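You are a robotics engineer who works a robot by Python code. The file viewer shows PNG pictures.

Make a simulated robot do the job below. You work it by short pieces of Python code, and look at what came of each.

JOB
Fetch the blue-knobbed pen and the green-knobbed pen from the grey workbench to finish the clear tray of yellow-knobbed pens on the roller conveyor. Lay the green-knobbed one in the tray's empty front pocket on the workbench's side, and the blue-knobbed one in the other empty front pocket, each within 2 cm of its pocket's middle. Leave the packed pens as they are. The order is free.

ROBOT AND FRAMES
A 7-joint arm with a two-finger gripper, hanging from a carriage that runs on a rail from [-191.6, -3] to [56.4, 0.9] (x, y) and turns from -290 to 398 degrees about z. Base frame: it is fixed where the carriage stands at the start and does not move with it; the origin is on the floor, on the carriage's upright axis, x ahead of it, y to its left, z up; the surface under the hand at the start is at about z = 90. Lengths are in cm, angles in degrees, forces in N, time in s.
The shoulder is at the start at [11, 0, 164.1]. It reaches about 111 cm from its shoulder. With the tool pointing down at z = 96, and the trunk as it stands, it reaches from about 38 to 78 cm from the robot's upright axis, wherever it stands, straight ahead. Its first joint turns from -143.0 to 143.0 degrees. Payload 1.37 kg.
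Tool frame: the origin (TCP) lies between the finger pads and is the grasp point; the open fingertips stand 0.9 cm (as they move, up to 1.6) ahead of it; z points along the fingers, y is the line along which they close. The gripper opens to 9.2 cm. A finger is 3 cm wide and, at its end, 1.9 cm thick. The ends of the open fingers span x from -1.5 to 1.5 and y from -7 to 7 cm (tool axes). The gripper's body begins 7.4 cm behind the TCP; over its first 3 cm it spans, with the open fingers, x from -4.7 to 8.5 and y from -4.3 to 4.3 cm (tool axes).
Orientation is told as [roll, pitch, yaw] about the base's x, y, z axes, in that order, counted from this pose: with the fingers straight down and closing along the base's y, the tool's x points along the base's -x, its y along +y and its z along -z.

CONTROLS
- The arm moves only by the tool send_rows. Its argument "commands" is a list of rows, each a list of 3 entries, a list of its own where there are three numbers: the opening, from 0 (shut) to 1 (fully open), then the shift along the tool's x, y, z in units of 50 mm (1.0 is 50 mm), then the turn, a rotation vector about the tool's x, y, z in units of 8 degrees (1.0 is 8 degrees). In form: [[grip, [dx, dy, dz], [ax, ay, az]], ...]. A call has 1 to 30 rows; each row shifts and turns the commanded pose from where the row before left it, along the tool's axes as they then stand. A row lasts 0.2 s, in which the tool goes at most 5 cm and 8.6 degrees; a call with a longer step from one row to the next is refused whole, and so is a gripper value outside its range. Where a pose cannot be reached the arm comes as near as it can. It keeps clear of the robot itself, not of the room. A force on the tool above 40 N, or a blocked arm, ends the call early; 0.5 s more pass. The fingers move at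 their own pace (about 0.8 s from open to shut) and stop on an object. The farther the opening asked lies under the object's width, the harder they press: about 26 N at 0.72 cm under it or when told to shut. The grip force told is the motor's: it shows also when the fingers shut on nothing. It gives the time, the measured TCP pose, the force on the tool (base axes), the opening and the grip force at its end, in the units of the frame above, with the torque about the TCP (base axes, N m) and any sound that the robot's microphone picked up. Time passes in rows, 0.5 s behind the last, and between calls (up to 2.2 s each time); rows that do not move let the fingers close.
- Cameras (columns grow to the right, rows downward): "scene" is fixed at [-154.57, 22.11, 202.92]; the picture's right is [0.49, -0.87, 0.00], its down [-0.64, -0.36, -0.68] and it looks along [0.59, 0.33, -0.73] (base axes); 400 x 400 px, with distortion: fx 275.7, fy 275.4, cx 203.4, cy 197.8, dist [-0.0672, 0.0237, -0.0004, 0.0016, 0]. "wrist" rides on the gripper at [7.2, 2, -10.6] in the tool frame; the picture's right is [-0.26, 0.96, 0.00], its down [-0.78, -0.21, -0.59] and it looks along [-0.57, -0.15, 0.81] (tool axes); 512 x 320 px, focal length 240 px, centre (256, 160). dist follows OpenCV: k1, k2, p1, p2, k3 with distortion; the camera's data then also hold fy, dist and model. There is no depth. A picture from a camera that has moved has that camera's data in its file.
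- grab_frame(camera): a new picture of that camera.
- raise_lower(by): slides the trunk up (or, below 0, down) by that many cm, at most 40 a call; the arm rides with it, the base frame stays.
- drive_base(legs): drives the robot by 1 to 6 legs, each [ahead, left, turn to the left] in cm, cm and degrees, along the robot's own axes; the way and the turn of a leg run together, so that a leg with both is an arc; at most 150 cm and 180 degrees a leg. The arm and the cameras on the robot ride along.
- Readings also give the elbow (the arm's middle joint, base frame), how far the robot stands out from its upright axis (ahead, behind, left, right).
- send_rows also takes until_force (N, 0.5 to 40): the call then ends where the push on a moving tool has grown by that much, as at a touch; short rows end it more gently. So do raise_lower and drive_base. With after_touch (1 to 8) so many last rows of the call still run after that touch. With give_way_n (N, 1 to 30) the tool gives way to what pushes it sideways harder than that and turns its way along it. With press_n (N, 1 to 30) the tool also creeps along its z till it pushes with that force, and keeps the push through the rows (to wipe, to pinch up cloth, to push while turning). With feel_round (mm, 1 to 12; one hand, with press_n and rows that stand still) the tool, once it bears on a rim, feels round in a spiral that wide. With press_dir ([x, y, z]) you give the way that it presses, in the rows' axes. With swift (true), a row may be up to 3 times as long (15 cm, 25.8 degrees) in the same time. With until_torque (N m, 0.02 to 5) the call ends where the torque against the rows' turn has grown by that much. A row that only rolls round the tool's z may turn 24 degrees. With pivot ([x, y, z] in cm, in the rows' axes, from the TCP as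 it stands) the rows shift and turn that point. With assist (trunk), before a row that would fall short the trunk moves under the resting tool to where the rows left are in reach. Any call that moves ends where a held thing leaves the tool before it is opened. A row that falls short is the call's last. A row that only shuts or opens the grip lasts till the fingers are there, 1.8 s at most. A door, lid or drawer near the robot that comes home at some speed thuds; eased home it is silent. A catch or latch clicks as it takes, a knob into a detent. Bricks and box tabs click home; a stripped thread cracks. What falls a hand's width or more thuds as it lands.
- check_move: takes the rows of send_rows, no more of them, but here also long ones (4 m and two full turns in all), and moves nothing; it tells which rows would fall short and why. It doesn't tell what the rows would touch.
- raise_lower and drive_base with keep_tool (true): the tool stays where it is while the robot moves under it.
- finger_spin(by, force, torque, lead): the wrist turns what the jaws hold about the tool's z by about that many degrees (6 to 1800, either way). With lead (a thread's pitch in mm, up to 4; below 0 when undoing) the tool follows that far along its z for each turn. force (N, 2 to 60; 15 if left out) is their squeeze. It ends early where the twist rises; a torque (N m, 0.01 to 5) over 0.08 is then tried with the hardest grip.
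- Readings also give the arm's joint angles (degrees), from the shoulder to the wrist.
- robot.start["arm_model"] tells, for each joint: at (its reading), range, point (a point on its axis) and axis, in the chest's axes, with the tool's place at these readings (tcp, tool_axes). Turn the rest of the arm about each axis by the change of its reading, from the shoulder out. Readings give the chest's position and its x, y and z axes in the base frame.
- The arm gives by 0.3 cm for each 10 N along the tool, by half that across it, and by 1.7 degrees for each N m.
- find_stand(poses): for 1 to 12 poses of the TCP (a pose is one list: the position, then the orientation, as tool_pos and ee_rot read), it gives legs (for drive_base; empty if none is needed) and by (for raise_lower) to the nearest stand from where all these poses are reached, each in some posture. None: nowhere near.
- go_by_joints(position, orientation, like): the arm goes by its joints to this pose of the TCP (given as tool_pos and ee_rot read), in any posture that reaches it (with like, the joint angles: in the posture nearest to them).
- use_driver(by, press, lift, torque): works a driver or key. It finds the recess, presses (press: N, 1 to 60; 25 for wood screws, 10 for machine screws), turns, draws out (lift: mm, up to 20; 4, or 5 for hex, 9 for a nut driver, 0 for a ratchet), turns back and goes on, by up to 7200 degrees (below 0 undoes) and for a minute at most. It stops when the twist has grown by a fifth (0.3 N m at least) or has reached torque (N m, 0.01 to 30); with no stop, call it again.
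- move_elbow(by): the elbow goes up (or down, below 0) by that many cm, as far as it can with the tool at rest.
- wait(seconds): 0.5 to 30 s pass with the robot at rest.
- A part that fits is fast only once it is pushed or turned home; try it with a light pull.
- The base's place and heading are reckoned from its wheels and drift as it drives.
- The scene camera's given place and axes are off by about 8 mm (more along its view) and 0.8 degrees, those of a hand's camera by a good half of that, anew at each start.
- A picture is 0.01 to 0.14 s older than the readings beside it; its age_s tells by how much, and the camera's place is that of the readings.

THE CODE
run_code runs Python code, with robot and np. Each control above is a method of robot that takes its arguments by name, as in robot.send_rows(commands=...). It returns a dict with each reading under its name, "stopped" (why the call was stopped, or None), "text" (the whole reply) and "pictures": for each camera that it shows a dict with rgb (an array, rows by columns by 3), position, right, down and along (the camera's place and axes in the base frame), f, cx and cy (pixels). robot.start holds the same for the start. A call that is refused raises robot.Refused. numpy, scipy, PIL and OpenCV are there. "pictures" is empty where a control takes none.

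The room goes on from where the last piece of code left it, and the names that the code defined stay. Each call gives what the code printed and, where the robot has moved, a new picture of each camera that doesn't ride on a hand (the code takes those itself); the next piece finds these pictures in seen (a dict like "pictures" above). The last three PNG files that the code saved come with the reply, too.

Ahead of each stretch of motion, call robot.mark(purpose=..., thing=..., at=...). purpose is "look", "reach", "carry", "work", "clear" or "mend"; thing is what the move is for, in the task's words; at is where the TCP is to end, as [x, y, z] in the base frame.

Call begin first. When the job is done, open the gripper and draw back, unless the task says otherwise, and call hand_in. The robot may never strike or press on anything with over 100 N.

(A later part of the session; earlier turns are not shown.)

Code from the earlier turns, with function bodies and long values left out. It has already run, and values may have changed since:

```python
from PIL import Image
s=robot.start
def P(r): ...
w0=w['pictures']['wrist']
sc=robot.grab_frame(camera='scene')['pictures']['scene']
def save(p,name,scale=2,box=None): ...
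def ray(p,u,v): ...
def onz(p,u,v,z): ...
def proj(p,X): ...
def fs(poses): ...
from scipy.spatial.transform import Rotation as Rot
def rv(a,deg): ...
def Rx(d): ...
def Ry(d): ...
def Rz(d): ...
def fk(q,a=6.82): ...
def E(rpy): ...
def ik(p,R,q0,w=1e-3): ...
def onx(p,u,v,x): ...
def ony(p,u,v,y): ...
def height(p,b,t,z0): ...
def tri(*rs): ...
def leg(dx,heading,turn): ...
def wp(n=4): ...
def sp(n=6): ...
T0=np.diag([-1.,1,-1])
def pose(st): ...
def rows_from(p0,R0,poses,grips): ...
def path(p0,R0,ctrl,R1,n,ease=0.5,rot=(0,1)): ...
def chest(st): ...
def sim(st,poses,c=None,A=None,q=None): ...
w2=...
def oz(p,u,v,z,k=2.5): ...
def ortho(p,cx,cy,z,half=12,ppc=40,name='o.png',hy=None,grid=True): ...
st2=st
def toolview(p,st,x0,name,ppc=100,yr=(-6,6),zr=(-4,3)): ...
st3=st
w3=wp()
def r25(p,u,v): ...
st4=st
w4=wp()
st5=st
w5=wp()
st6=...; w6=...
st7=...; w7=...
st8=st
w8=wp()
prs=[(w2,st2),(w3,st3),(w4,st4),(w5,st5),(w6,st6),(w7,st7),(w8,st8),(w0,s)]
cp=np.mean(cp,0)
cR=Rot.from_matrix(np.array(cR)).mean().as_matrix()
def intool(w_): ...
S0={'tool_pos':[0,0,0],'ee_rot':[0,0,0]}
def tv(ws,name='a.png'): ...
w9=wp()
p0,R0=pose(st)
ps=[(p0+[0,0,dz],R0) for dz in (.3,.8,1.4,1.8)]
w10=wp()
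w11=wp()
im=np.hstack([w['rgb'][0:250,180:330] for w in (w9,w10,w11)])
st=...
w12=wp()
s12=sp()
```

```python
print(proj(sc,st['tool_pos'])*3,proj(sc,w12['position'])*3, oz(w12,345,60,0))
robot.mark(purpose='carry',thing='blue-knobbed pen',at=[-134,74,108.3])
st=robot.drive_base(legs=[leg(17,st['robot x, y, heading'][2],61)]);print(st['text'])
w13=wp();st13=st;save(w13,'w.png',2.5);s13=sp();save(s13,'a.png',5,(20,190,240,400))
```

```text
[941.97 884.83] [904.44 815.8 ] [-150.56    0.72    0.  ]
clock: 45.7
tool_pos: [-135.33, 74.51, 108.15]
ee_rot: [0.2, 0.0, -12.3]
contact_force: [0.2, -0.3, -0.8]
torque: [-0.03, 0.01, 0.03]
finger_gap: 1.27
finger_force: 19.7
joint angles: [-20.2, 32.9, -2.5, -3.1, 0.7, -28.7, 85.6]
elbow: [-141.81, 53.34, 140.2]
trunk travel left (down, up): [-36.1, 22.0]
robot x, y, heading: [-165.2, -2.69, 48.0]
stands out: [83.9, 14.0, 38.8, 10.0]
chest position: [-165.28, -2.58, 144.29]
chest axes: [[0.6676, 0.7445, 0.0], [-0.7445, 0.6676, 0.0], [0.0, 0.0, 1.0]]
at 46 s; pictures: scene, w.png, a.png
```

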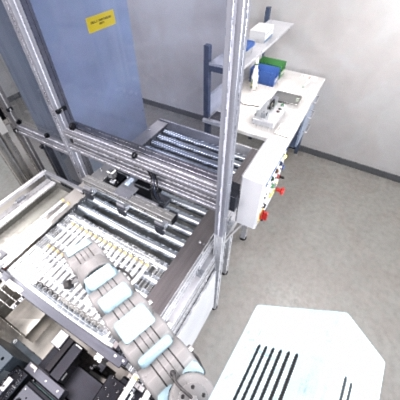

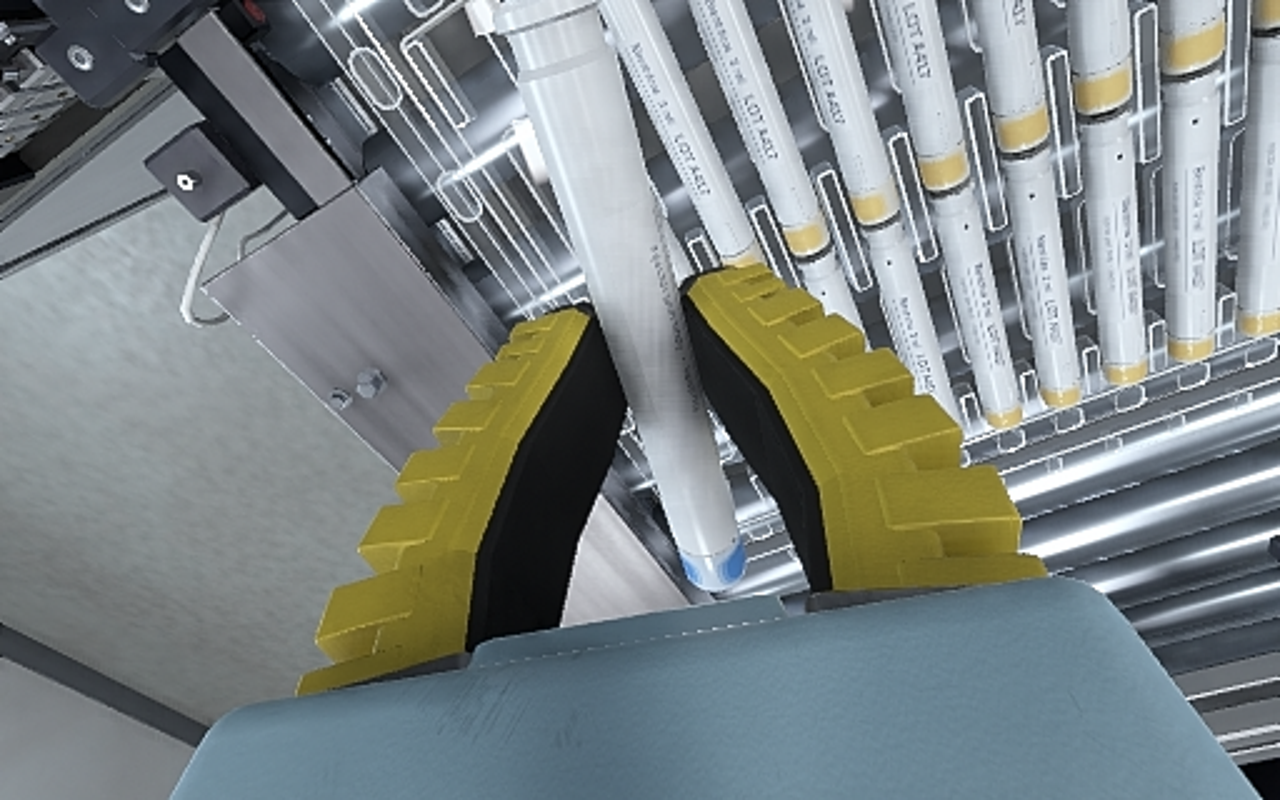

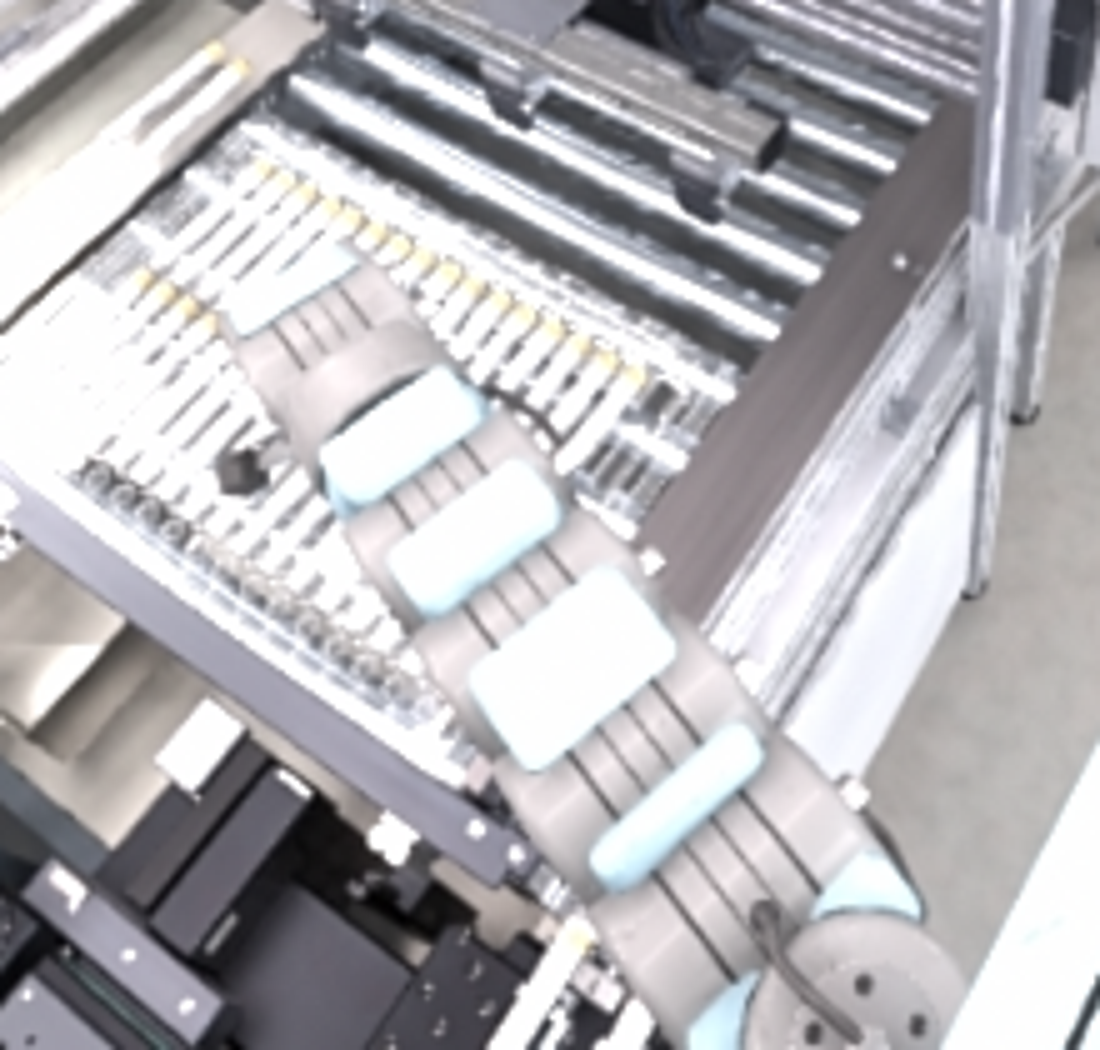

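```python
print('bolt',tri(r25(w13,370,382),ray(sc,888/6-.5,190+776/6-.5)))
print('ref dot->text end',np.linalg.norm(oz(w3,599,27,91.8)-oz(w3,697,355,91.8)),'text',np.linalg.norm(oz(w3,632,128,91.8)-oz(w3,697,355,91.8)))
for z in (84,86,88,90):
    print(z,np.linalg.norm(oz(w13,636,43,z)-oz(w13,706,196,z)))
_=ortho(w13,-127,80,86,20,30,hy=16)
save(w13,'a.png',7,(110,0,330,150))
```

```text
bolt (array([-133.23,   58.9 ,   95.13]), [0.28, 0.28])
ref dot->text end 8.210994133639815 text 6.1938126326873695
84 8.61639366000155
86 8.12205093710992
88 7.627708214218261
90 7.133365491326602
at 46 s; pictures: o.png, a.png
```

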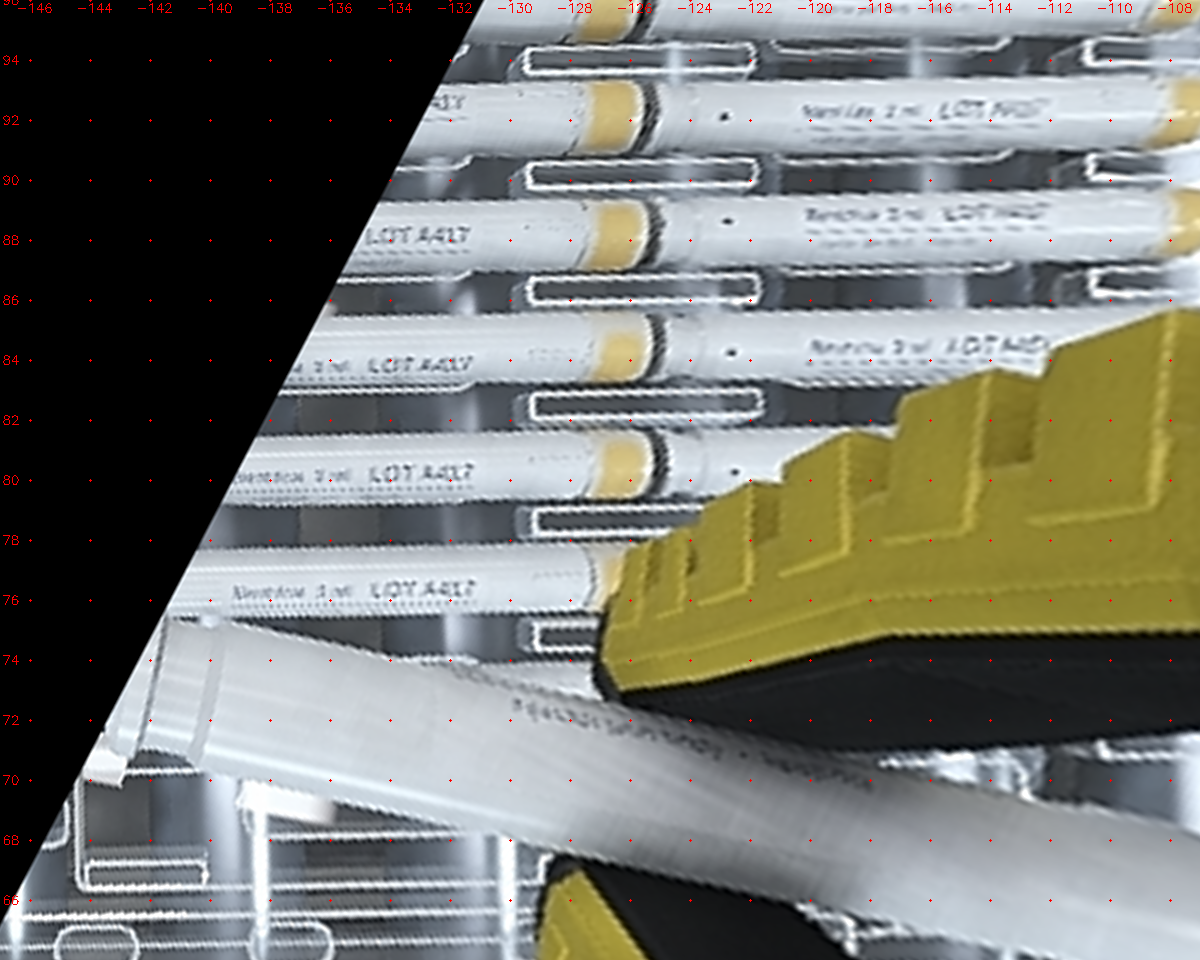

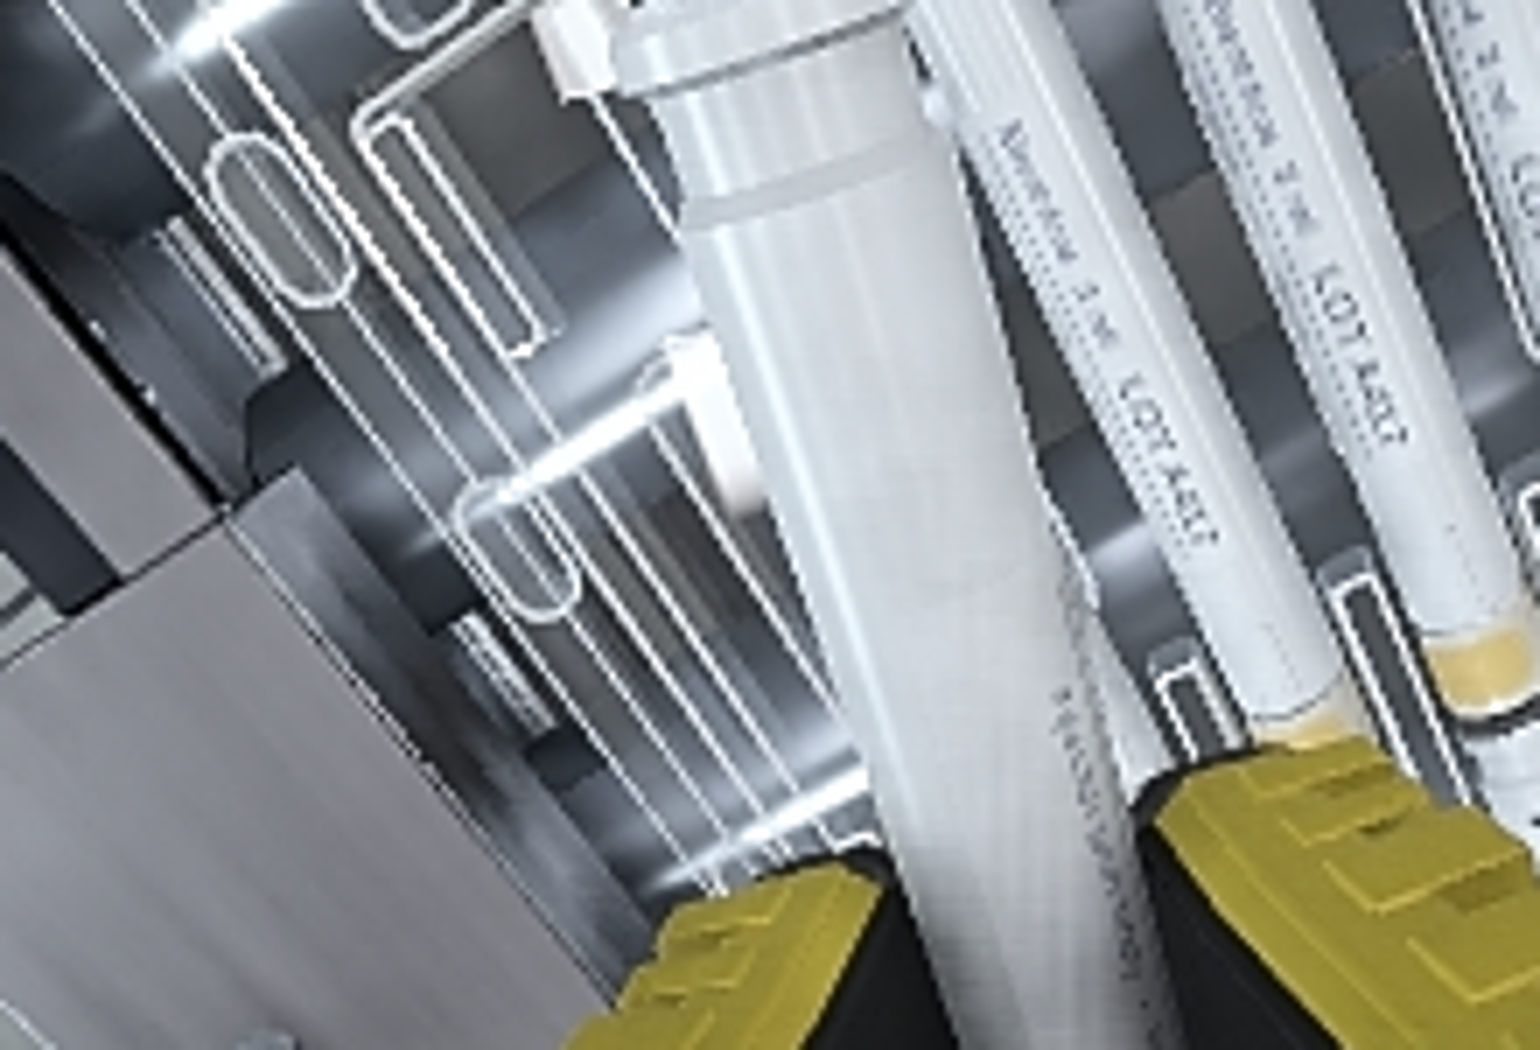

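```python
_=ortho(w13,-130,79,92.7,15,40,hy=13,name='b.png')
p0,R0=pose(st)
ps=path(p0,R0,[[-136.0,71.5,105],[-136.3,70.8,99.5]],E([0,0,1.2]),8,ease=.8)
rows=rows_from(p0,R0,ps,[.07]*8);c=robot.check_move(commands=rows)['text'];print(c)
if 'every row' in c:
    robot.mark(purpose='carry',thing='blue-knobbed pen',at=[-136.3,70.8,99.5])
    st=robot.send_rows(commands=rows);print(st['text']);st14=st
    w14=wp();save(w14,'w.png',2.5);_=ortho(w14,-130,79,92.7,15,40,hy=13)
```

```text
every row is in reach
clock: 47.7
tool_pos: [-136.39, 70.9, 99.48]
ee_rot: [-0.3, 0.2, 1.2]
contact_force: [1.0, 0.1, -0.8]
torque: [0.04, 0.01, 0.03]
finger_gap: 1.27
finger_force: 19.2
joint angles: [-17.2, 33.8, -4.8, -9.2, 2.1, -21.6, 72.6]
elbow: [-141.53, 52.83, 137.74]
joints allow a turn about the tool's z of: [110.0, -250.0]
trunk travel left (down, up): [-36.1, 22.0]
robot x, y, heading: [-165.19, -2.69, 48.0]
stands out: [80.7, 14.0, 36.6, 10.0]
chest position: [-165.27, -2.59, 144.29]
chest axes: [[0.6674, 0.7447, -0.0001], [-0.7447, 0.6674, 0.0], [0.0001, 0.0001, 1.0]]
at 48 s; pictures: scene, b.png, w.png, o.png
```

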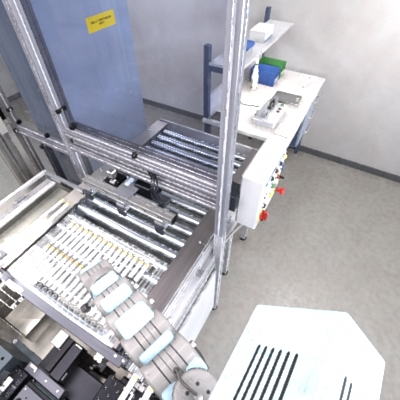

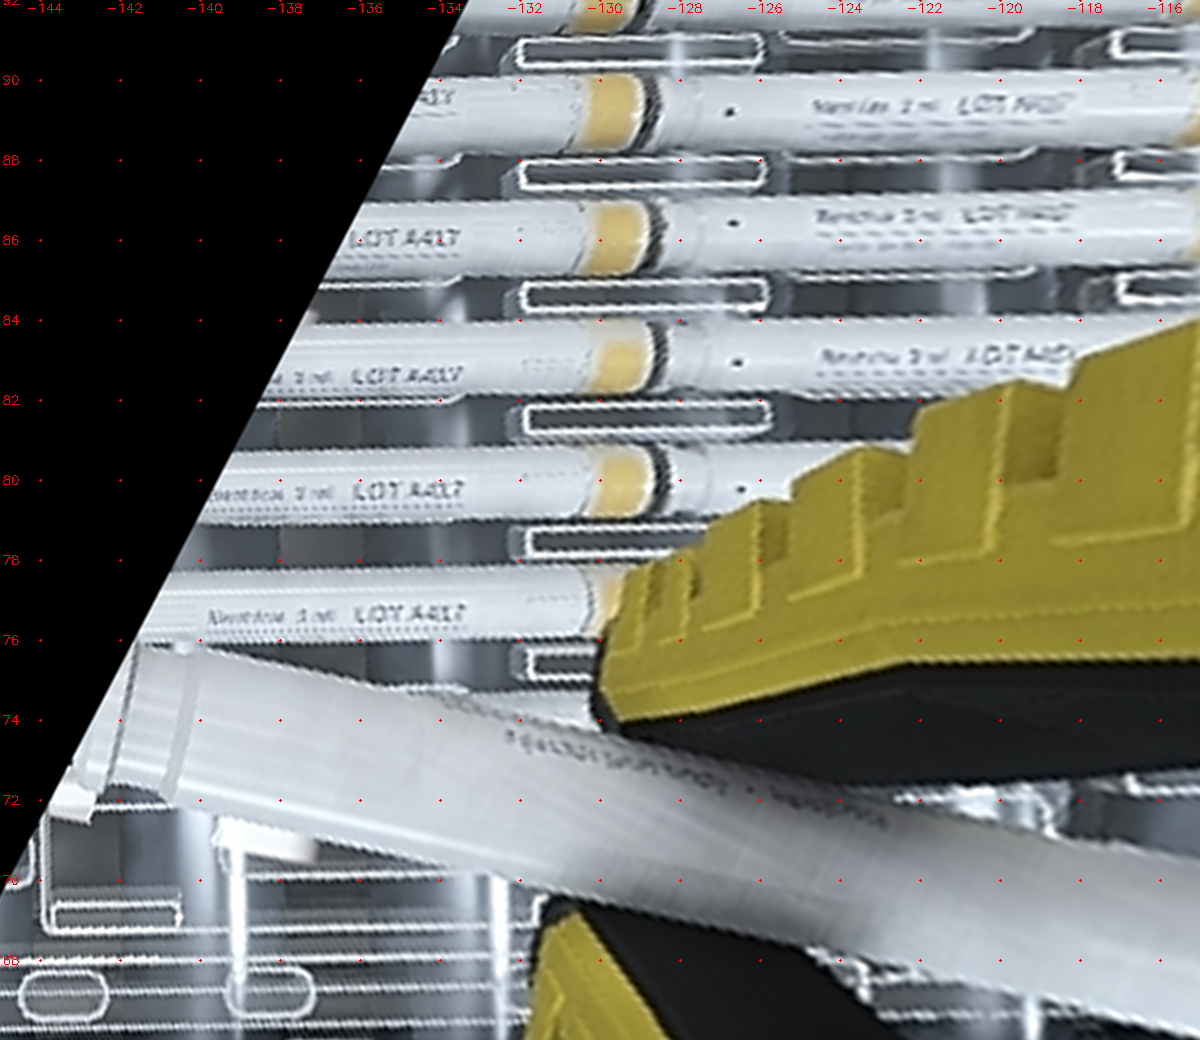

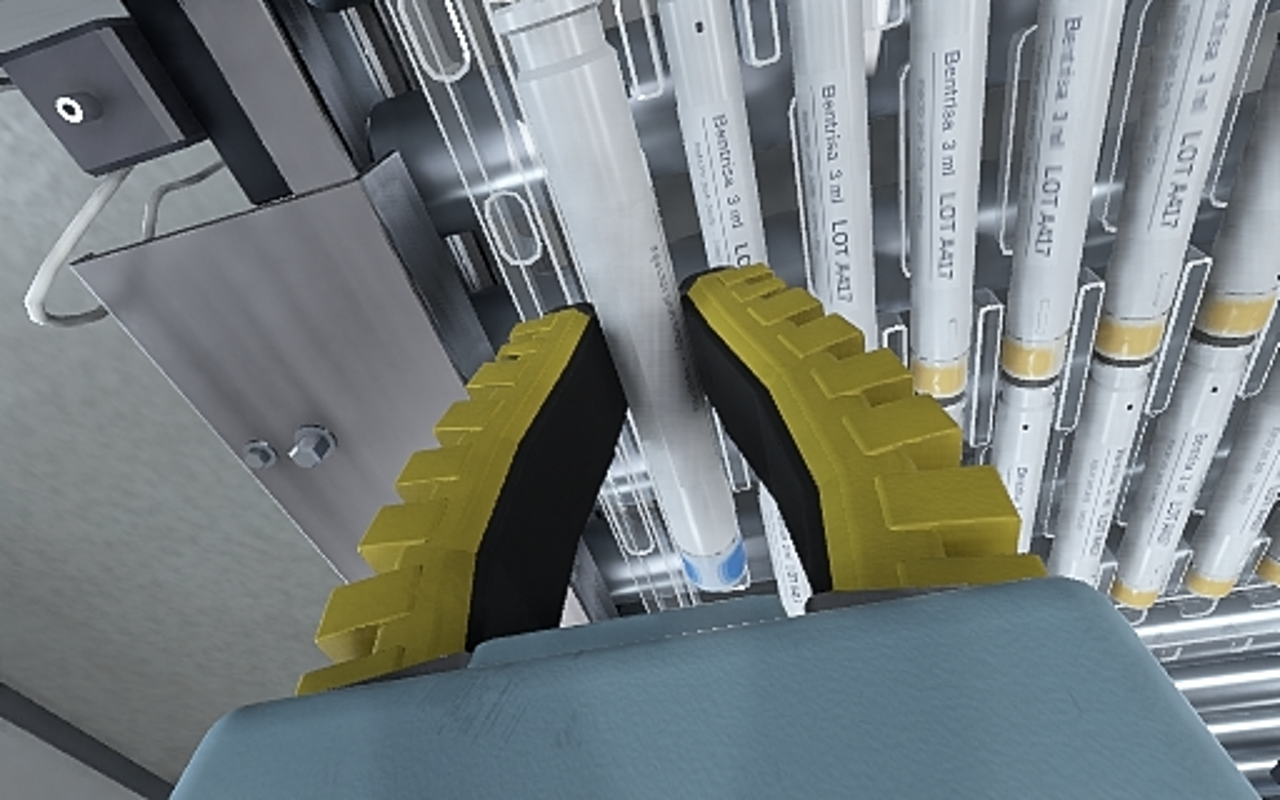

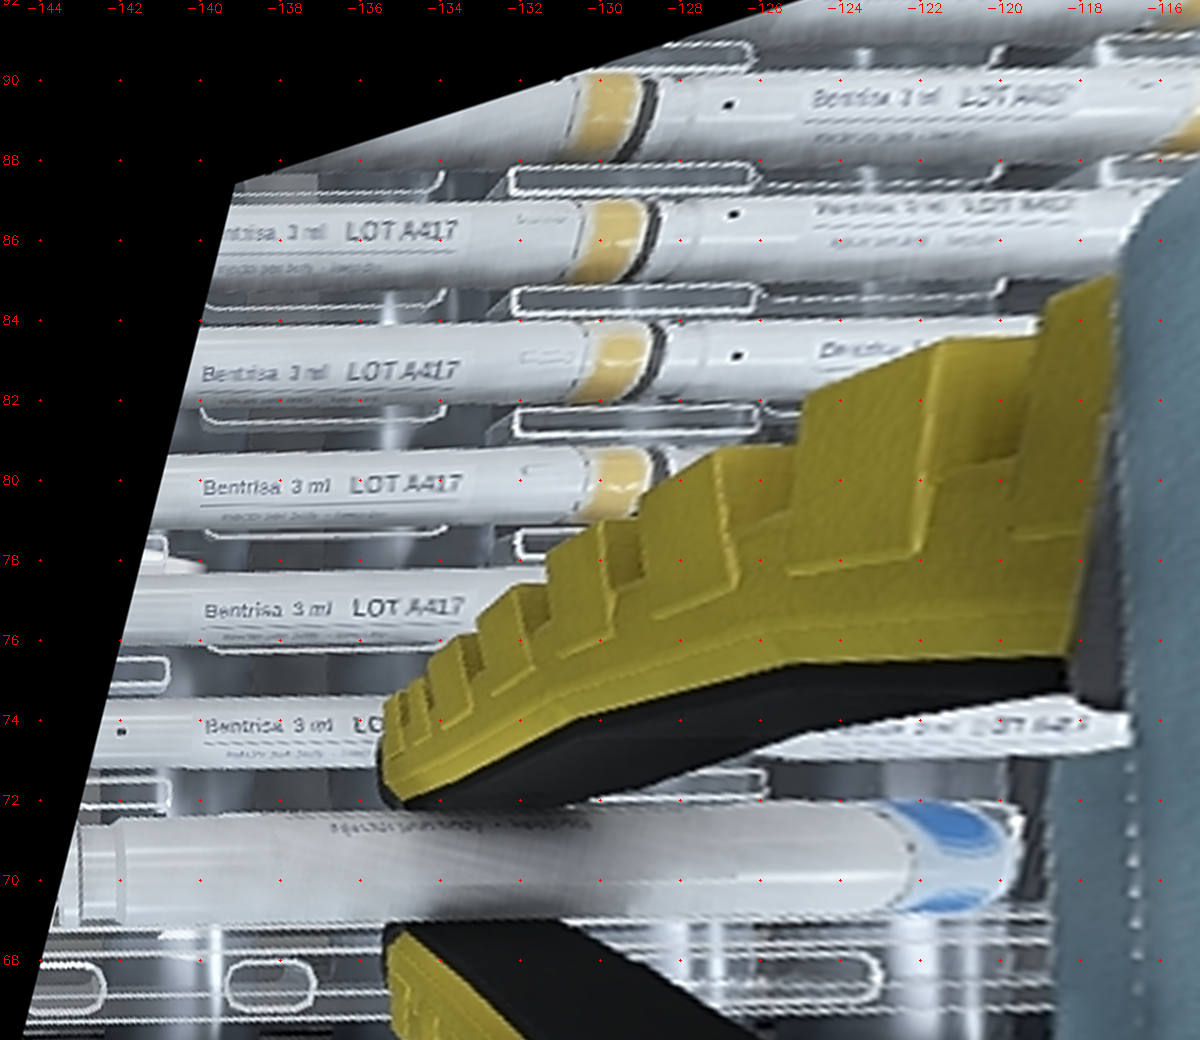

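```python
def fused(w_,s_):
    P0,R=pose(s_);R=R@T0
    d=dict(w_);d['position']=(w_['position']+P0+R@cp)/2
    M=Rot.from_matrix(np.array([R@cR,np.array([w_['right'],w_['down'],w_['along']]).T])).mean().as_matrix()
    d['right'],d['down'],d['along']=M[:,0],M[:,1],M[:,2];return d
f13=fused(w13,st13);f14=fused(w14,st14)
def dot(w_,uv,r=3):
    u,v=int(uv[0]),int(uv[1]);g=w_['rgb'][max(v-r,0):v+r+1,u-r:u+r+1].mean(2);a=np.clip(np.median(g)-g-15,0,None)
    Y,X=np.mgrid[max(v-r,0):v+r+1,u-r:u+r+1];return (a*X).sum()/a.sum()+.5,(a*Y).sum()/a.sum()+.5
for a,b in [((-126.55,82.95),(-126.58,83.1)),((-126.65,86.42),(-126.65,86.65)),((-126.75,89.2),(-126.8,89.4))]:
    print('dot',tri(ray(f13,*dot(w13,proj(w13,[*a,92.7]))),ray(f14,*dot(w14,proj(w14,[*b,92.7])))))
def o2(w_,u,v): return proj(w_,[-145+u/40,92-v/40,92.7])
for n,a,b in [('div',(527,420),(516,421)),('div',(770,417),(757,418)),('oval',(271,993),(271,987)),('7',(464,374),(458,369)),('7',(465,488),(462,483)),('L',(354,490),(351,485))]:
    print(n,tri(ray(f13,*o2(w13,*a)),ray(f14,*o2(w14,*b))))
print('rail corner',tri(r25(f13,200,287),r25(f14,72,264)),tri(r25(f13,355,187),r25(f14,360,177)))
d=dot(w14,(699/2.5,27/2.5));print('nb dot',onz(f14,*d,92.8))
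it=intool(w14)
a=ortho(it,0,0,-.7,9,70,hy=2,name=None);b=ortho(f14,-136.3,76,91.9,9,70,hy=7,name=None)
Image.fromarray(np.vstack([b,a])).save('o.png')
print('held dot',oz(it,629,92,-.35))
```

```text
dot (array([-126.78,   82.96,   92.91]), [0.06, 0.06])
dot (array([-126.92,   86.4 ,   92.98]), [0.06, 0.06])
dot (array([-126.95,   89.18,   92.87]), [0.06, 0.06])
div (array([-131.77,   81.65,   92.28]), [0.1, 0.1])
div (array([-125.58,   81.74,   92.25]), [0.09, 0.09])
oval (array([-138.28,   67.38,   92.93]), [0.05, 0.05])
7 (array([-133.51,   82.72,   92.73]), [0.1, 0.1])
7 (array([-133.47,   79.87,   92.79]), [0.06, 0.06])
L (array([-136.24,   79.81,   92.82]), [0.06, 0.06])
rail corner (array([-140.58,   53.99,   92.97]), [0.02, 0.02]) (array([-140.69,   63.48,   92.41]), [0.08, 0.08])
nb dot [-142.     73.73   92.8 ]
held dot [-5.54  1.3  -0.35]
at 48 s; pictures: o.png
```

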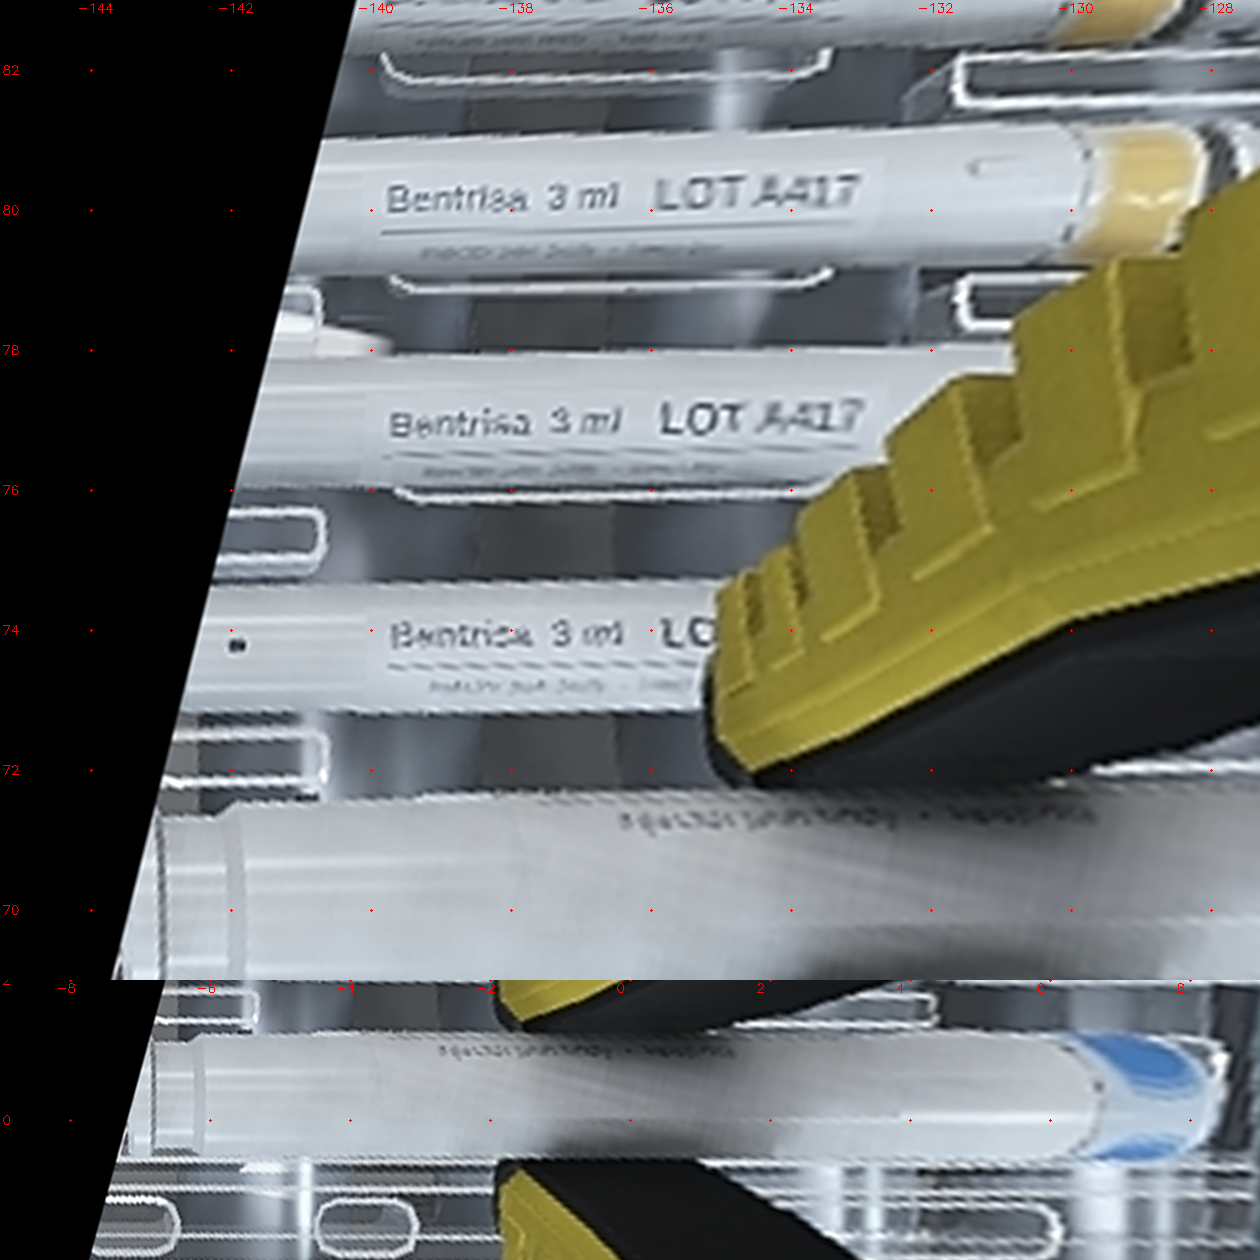

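```python
def fpose(w_,s_):
    P0,R=pose(s_);f=fused(w_,s_);M=np.array([f['right'],f['down'],f['along']]).T@cR.T
    return (P0+w_['position']-M@cp)/2,M@T0
p0,R0=fpose(w14,st14);print(p0,Rot.from_matrix(R0).as_euler('xyz',degrees=True))
tg=np.array([-136.15,70.37,94.7])
ps=[(np.r_[p0[:2]+(tg-p0)[:2]*k,z],E([0,0,1.3])) for k,z in [(.25,98.8),(.6,97.9),(.9,97.0),(1,96.2),(1,95.7),(1,95.35),(1,95.1),(1,94.9),(1,94.7)]]
robot.mark(purpose='carry',thing='blue-knobbed pen',at=list(tg))
st=robot.send_rows(commands=rows_from(p0,R0,ps,[.07]*9),until_force=3);print(st['text']);st15=st
w15=wp();save(w15,'w.png',2.5);f15=fused(w15,st15);print(fpose(w15,st15)[0]);_=ortho(f15,-135,74,91.9,10,60,hy=9)
```

```text
[-136.38   70.87   99.5 ] [-0.29  0.17  1.19]
clock: 50.6
tool_pos: [-136.13, 70.24, 95.09]
ee_rot: [0.1, -0.4, 1.2]
contact_force: [0.4, 1.2, 0.0]
torque: [0.01, -0.02, 0.0]
finger_gap: 1.27
finger_force: 18.6
joint angles: [-17.0, 32.1, -4.6, -8.6, 0.8, -20.6, 72.9]
elbow: [-141.29, 52.84, 134.0]
joints allow a turn about the tool's z of: [110.0, -250.0]
trunk travel left (down, up): [-36.1, 22.0]
robot x, y, heading: [-165.19, -2.69, 48.0]
stands out: [80.2, 14.0, 36.1, 10.0]
chest position: [-165.27, -2.57, 144.29]
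chest axes: [[0.6674, 0.7447, 0.0001], [-0.7447, 0.6674, 0.0001], [0.0, -0.0002, 1.0]]
stopped in row 9: the force on the tool changed by as much as was asked; the commanded pose now lies on the row's line, as far along as the tool got
[-136.16   70.26   95.1 ]
at 51 s; pictures: scene, w.png, o.png
```

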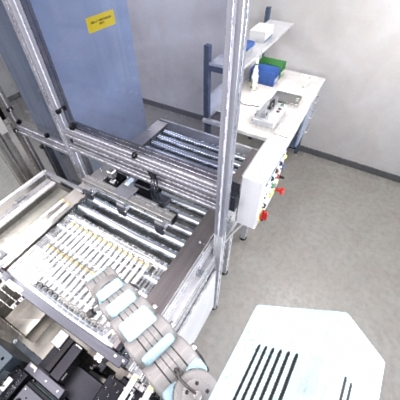

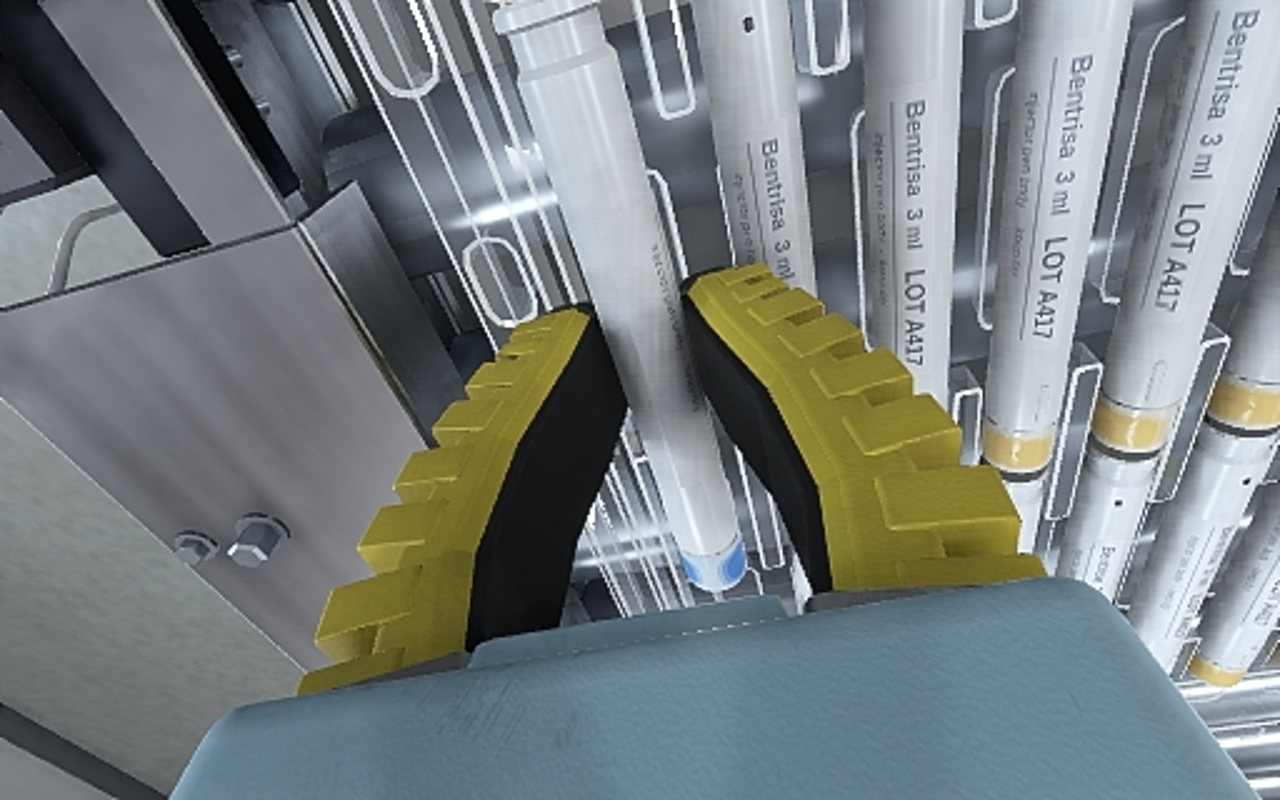

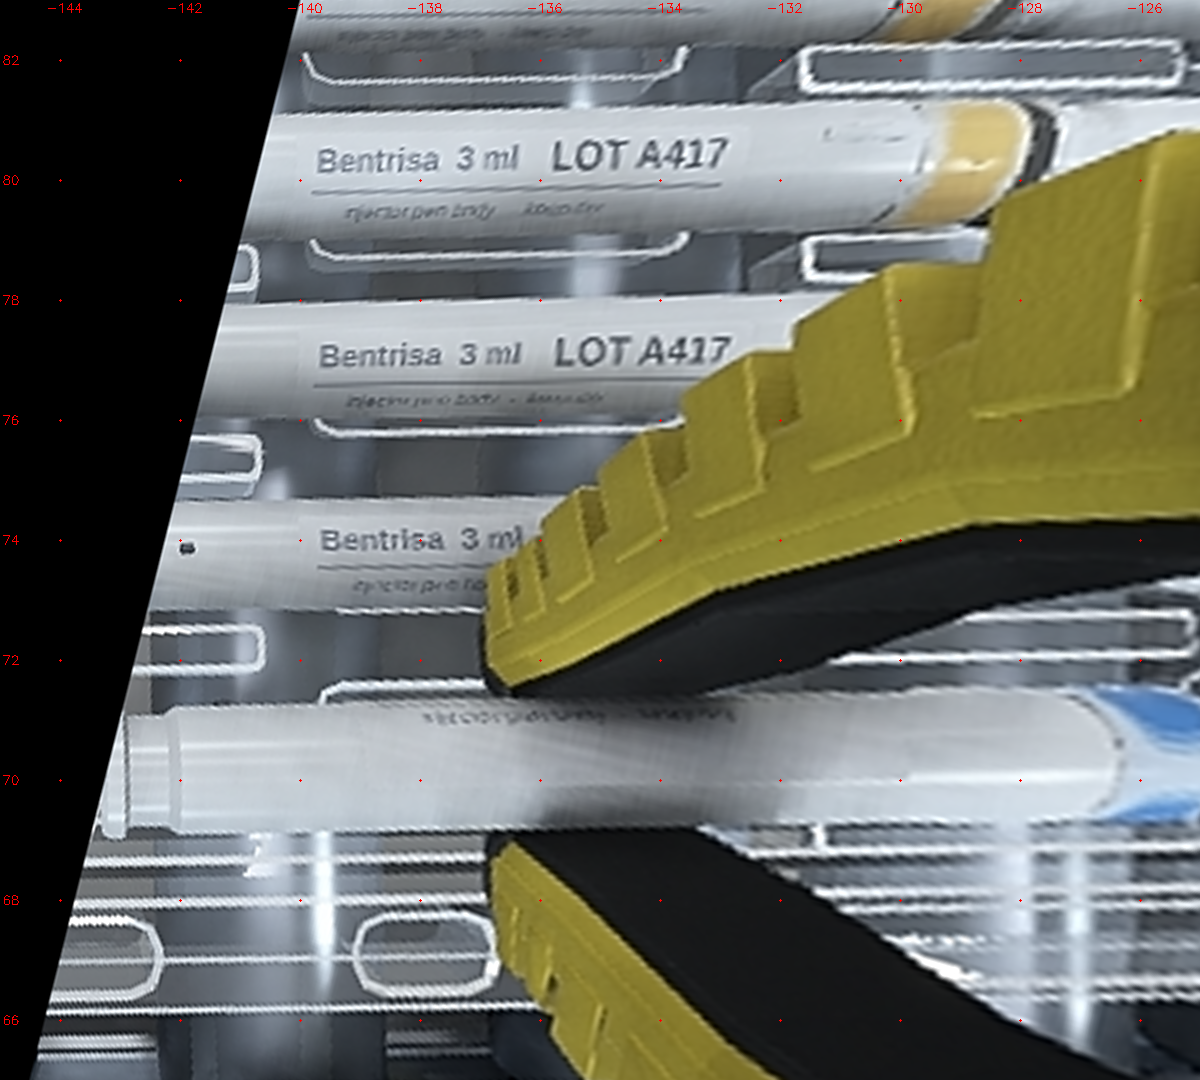

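```python
p0,R0=fpose(w15,st15)
ps=[(p0+[0,.06,.05],R0)]*5
robot.mark(purpose='clear',thing='blue-knobbed pen',at=[-136.16,70.32,95.15])
st=robot.send_rows(commands=rows_from(p0,R0,ps,[.13,.18,.22,.26,.30]));print(st['text']);st16=st
w16=wp();save(w16,'w.png',2.5);f16=fused(w16,st16);print(fpose(w16,st16)[0]);_=ortho(f16,-135,74,91.9,10,60,hy=9)
```

```text
clock: 52.7
tool_pos: [-135.97, 70.37, 95.42]
ee_rot: [0.2, -0.4, 1.1]
contact_force: [-1.0, 0.6, 2.0]
mean force: [-0.09, 0.28, 0.41]
torque: [-0.02, 0.01, -0.04]
finger_gap: 2.88
finger_force: 2.4
joint angles: [-17.0, 32.1, -4.6, -8.6, 0.9, -20.6, 72.8]
elbow: [-141.65, 52.6, 133.99]
joints allow a turn about the tool's z of: [110.0, -250.0]
trunk travel left (down, up): [-36.1, 22.0]
robot x, y, heading: [-165.19, -2.69, 48.0]
stands out: [80.2, 14.0, 36.1, 10.0]
chest position: [-165.27, -2.56, 144.29]
chest axes: [[0.6673, 0.7448, 0.0002], [-0.7448, 0.6673, 0.0002], [0.0001, -0.0003, 1.0]]
[-136.     70.38   95.37]
at 53 s; pictures: scene, w.png, o.png
```

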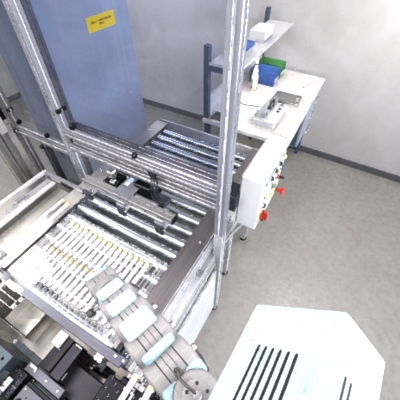

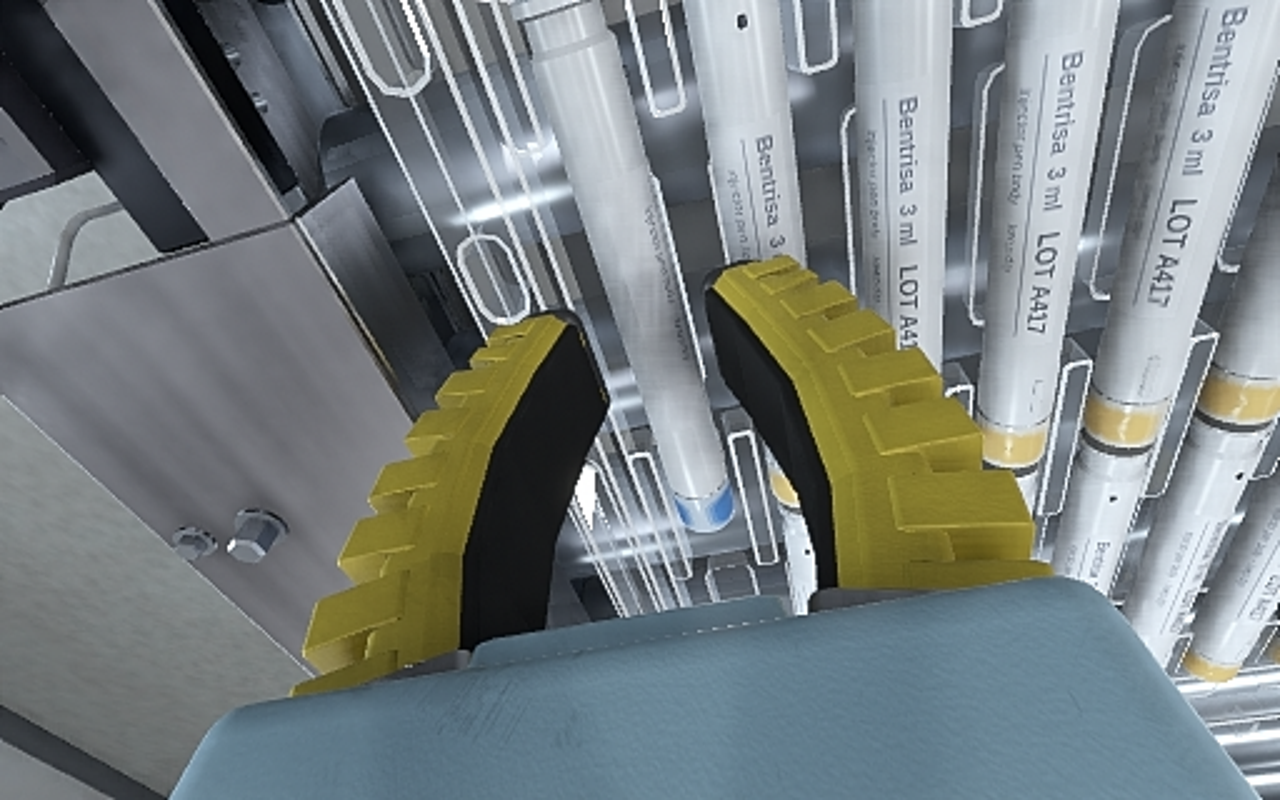

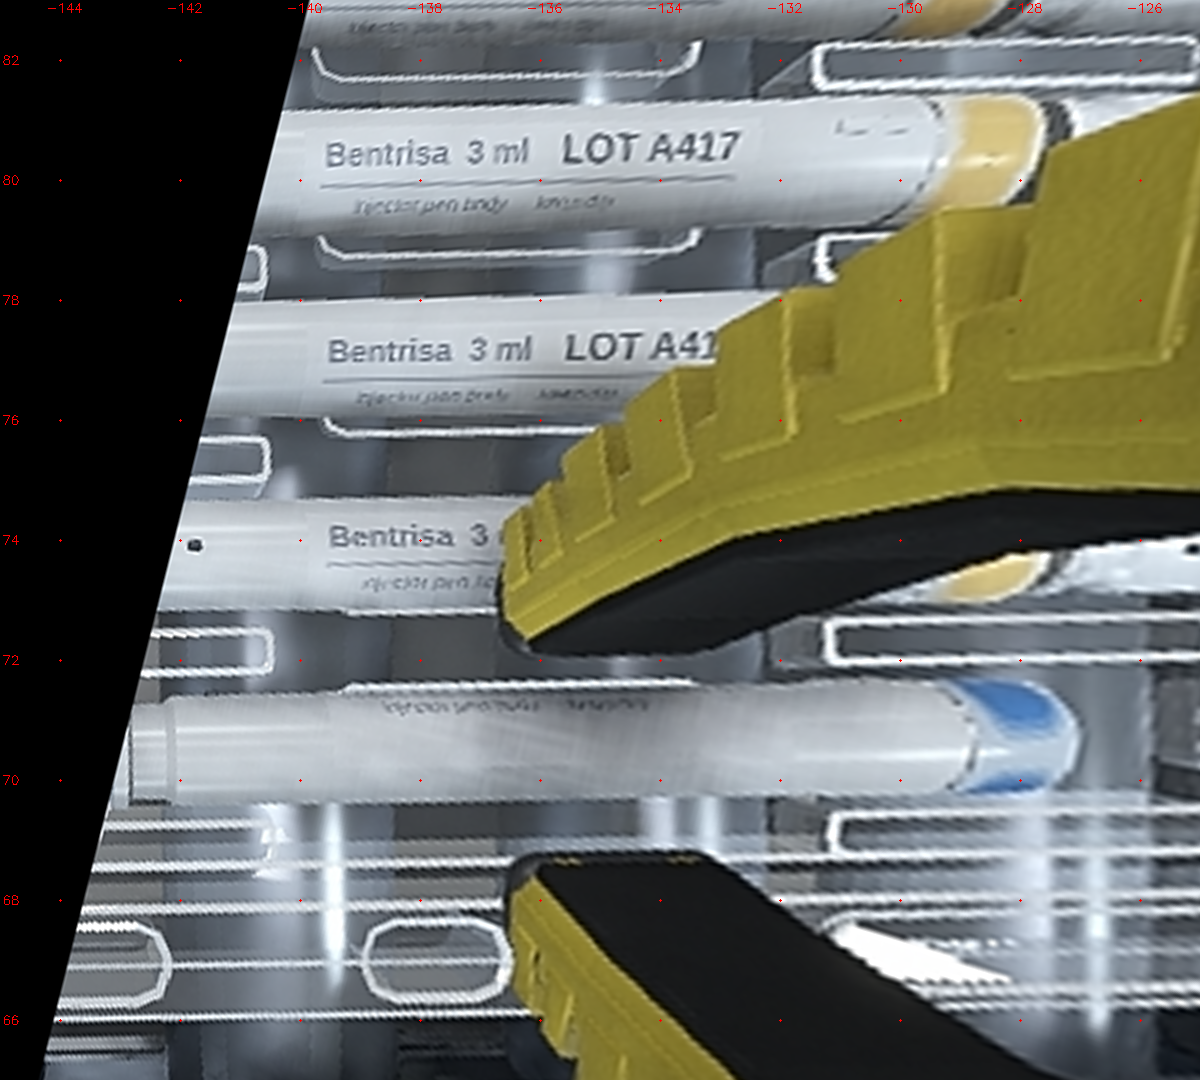

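```python
def camat(p,R):
    d=dict(w16);M=R@T0;d['position']=np.array(p)+M@cp;M=M@cR;d['right'],d['down'],d['along']=M[:,0],M[:,1],M[:,2];return d
print([proj(camat([-131,68.3,105],E([0,0,98])),[x,70.8,92]) for x in (-144,-128,-112)])
p0,R0=fpose(w16,st16)
ps=path(p0,R0,[[-136,70.3,102.5],[-131,68.3,105]],E([0,0,98]),13,ease=.15,rot=(.04,1))
rows=rows_from(p0,R0,ps,np.linspace(.3,.46,13));print(max(np.linalg.norm(r[2]) for r in rows)*8)
c=robot.check_move(commands=rows)['text'];print(c)
if 'every row' in c:
    robot.mark(purpose='clear',thing='blue-knobbed pen',at=[-131,68.3,105])
    st=robot.send_rows(commands=rows);print(st['text']);st17=st
    w17=wp();save(w17,'w.png',2.5);f17=fused(w17,st17);_=ortho(f17,-128,73,91.9,19,40,hy=9)
```

```text
[array([388.3 ,  87.39]), array([230.78, 106.36]), array([ 87.39, 123.62])]
8.33854743449726
every row is in reach
clock: 55.8
tool_pos: [-130.95, 68.09, 104.72]
ee_rot: [0.2, 0.1, 98.4]
contact_force: [0.3, -0.5, -1.5]
torque: [0.01, 0.03, 0.03]
finger_gap: 4.11
finger_force: 2.6
joint angles: [16.2, 31.1, -23.7, -1.2, 2.4, -29.1, -19.2]
elbow: [-135.01, 46.86, 136.12]
joints allow a turn about the tool's z of: [200.0, -150.0]
trunk travel left (down, up): [-36.1, 22.0]
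robot x, y, heading: [-165.19, -2.7, 48.0]
stands out: [82.4, 14.0, 28.2, 11.4]
chest position: [-165.27, -2.58, 144.26]
chest axes: [[0.6674, 0.7447, 0.0001], [-0.7447, 0.6674, 0.0001], [0.0, -0.0001, 1.0]]
at 56 s; pictures: scene, w.png, o.png
```

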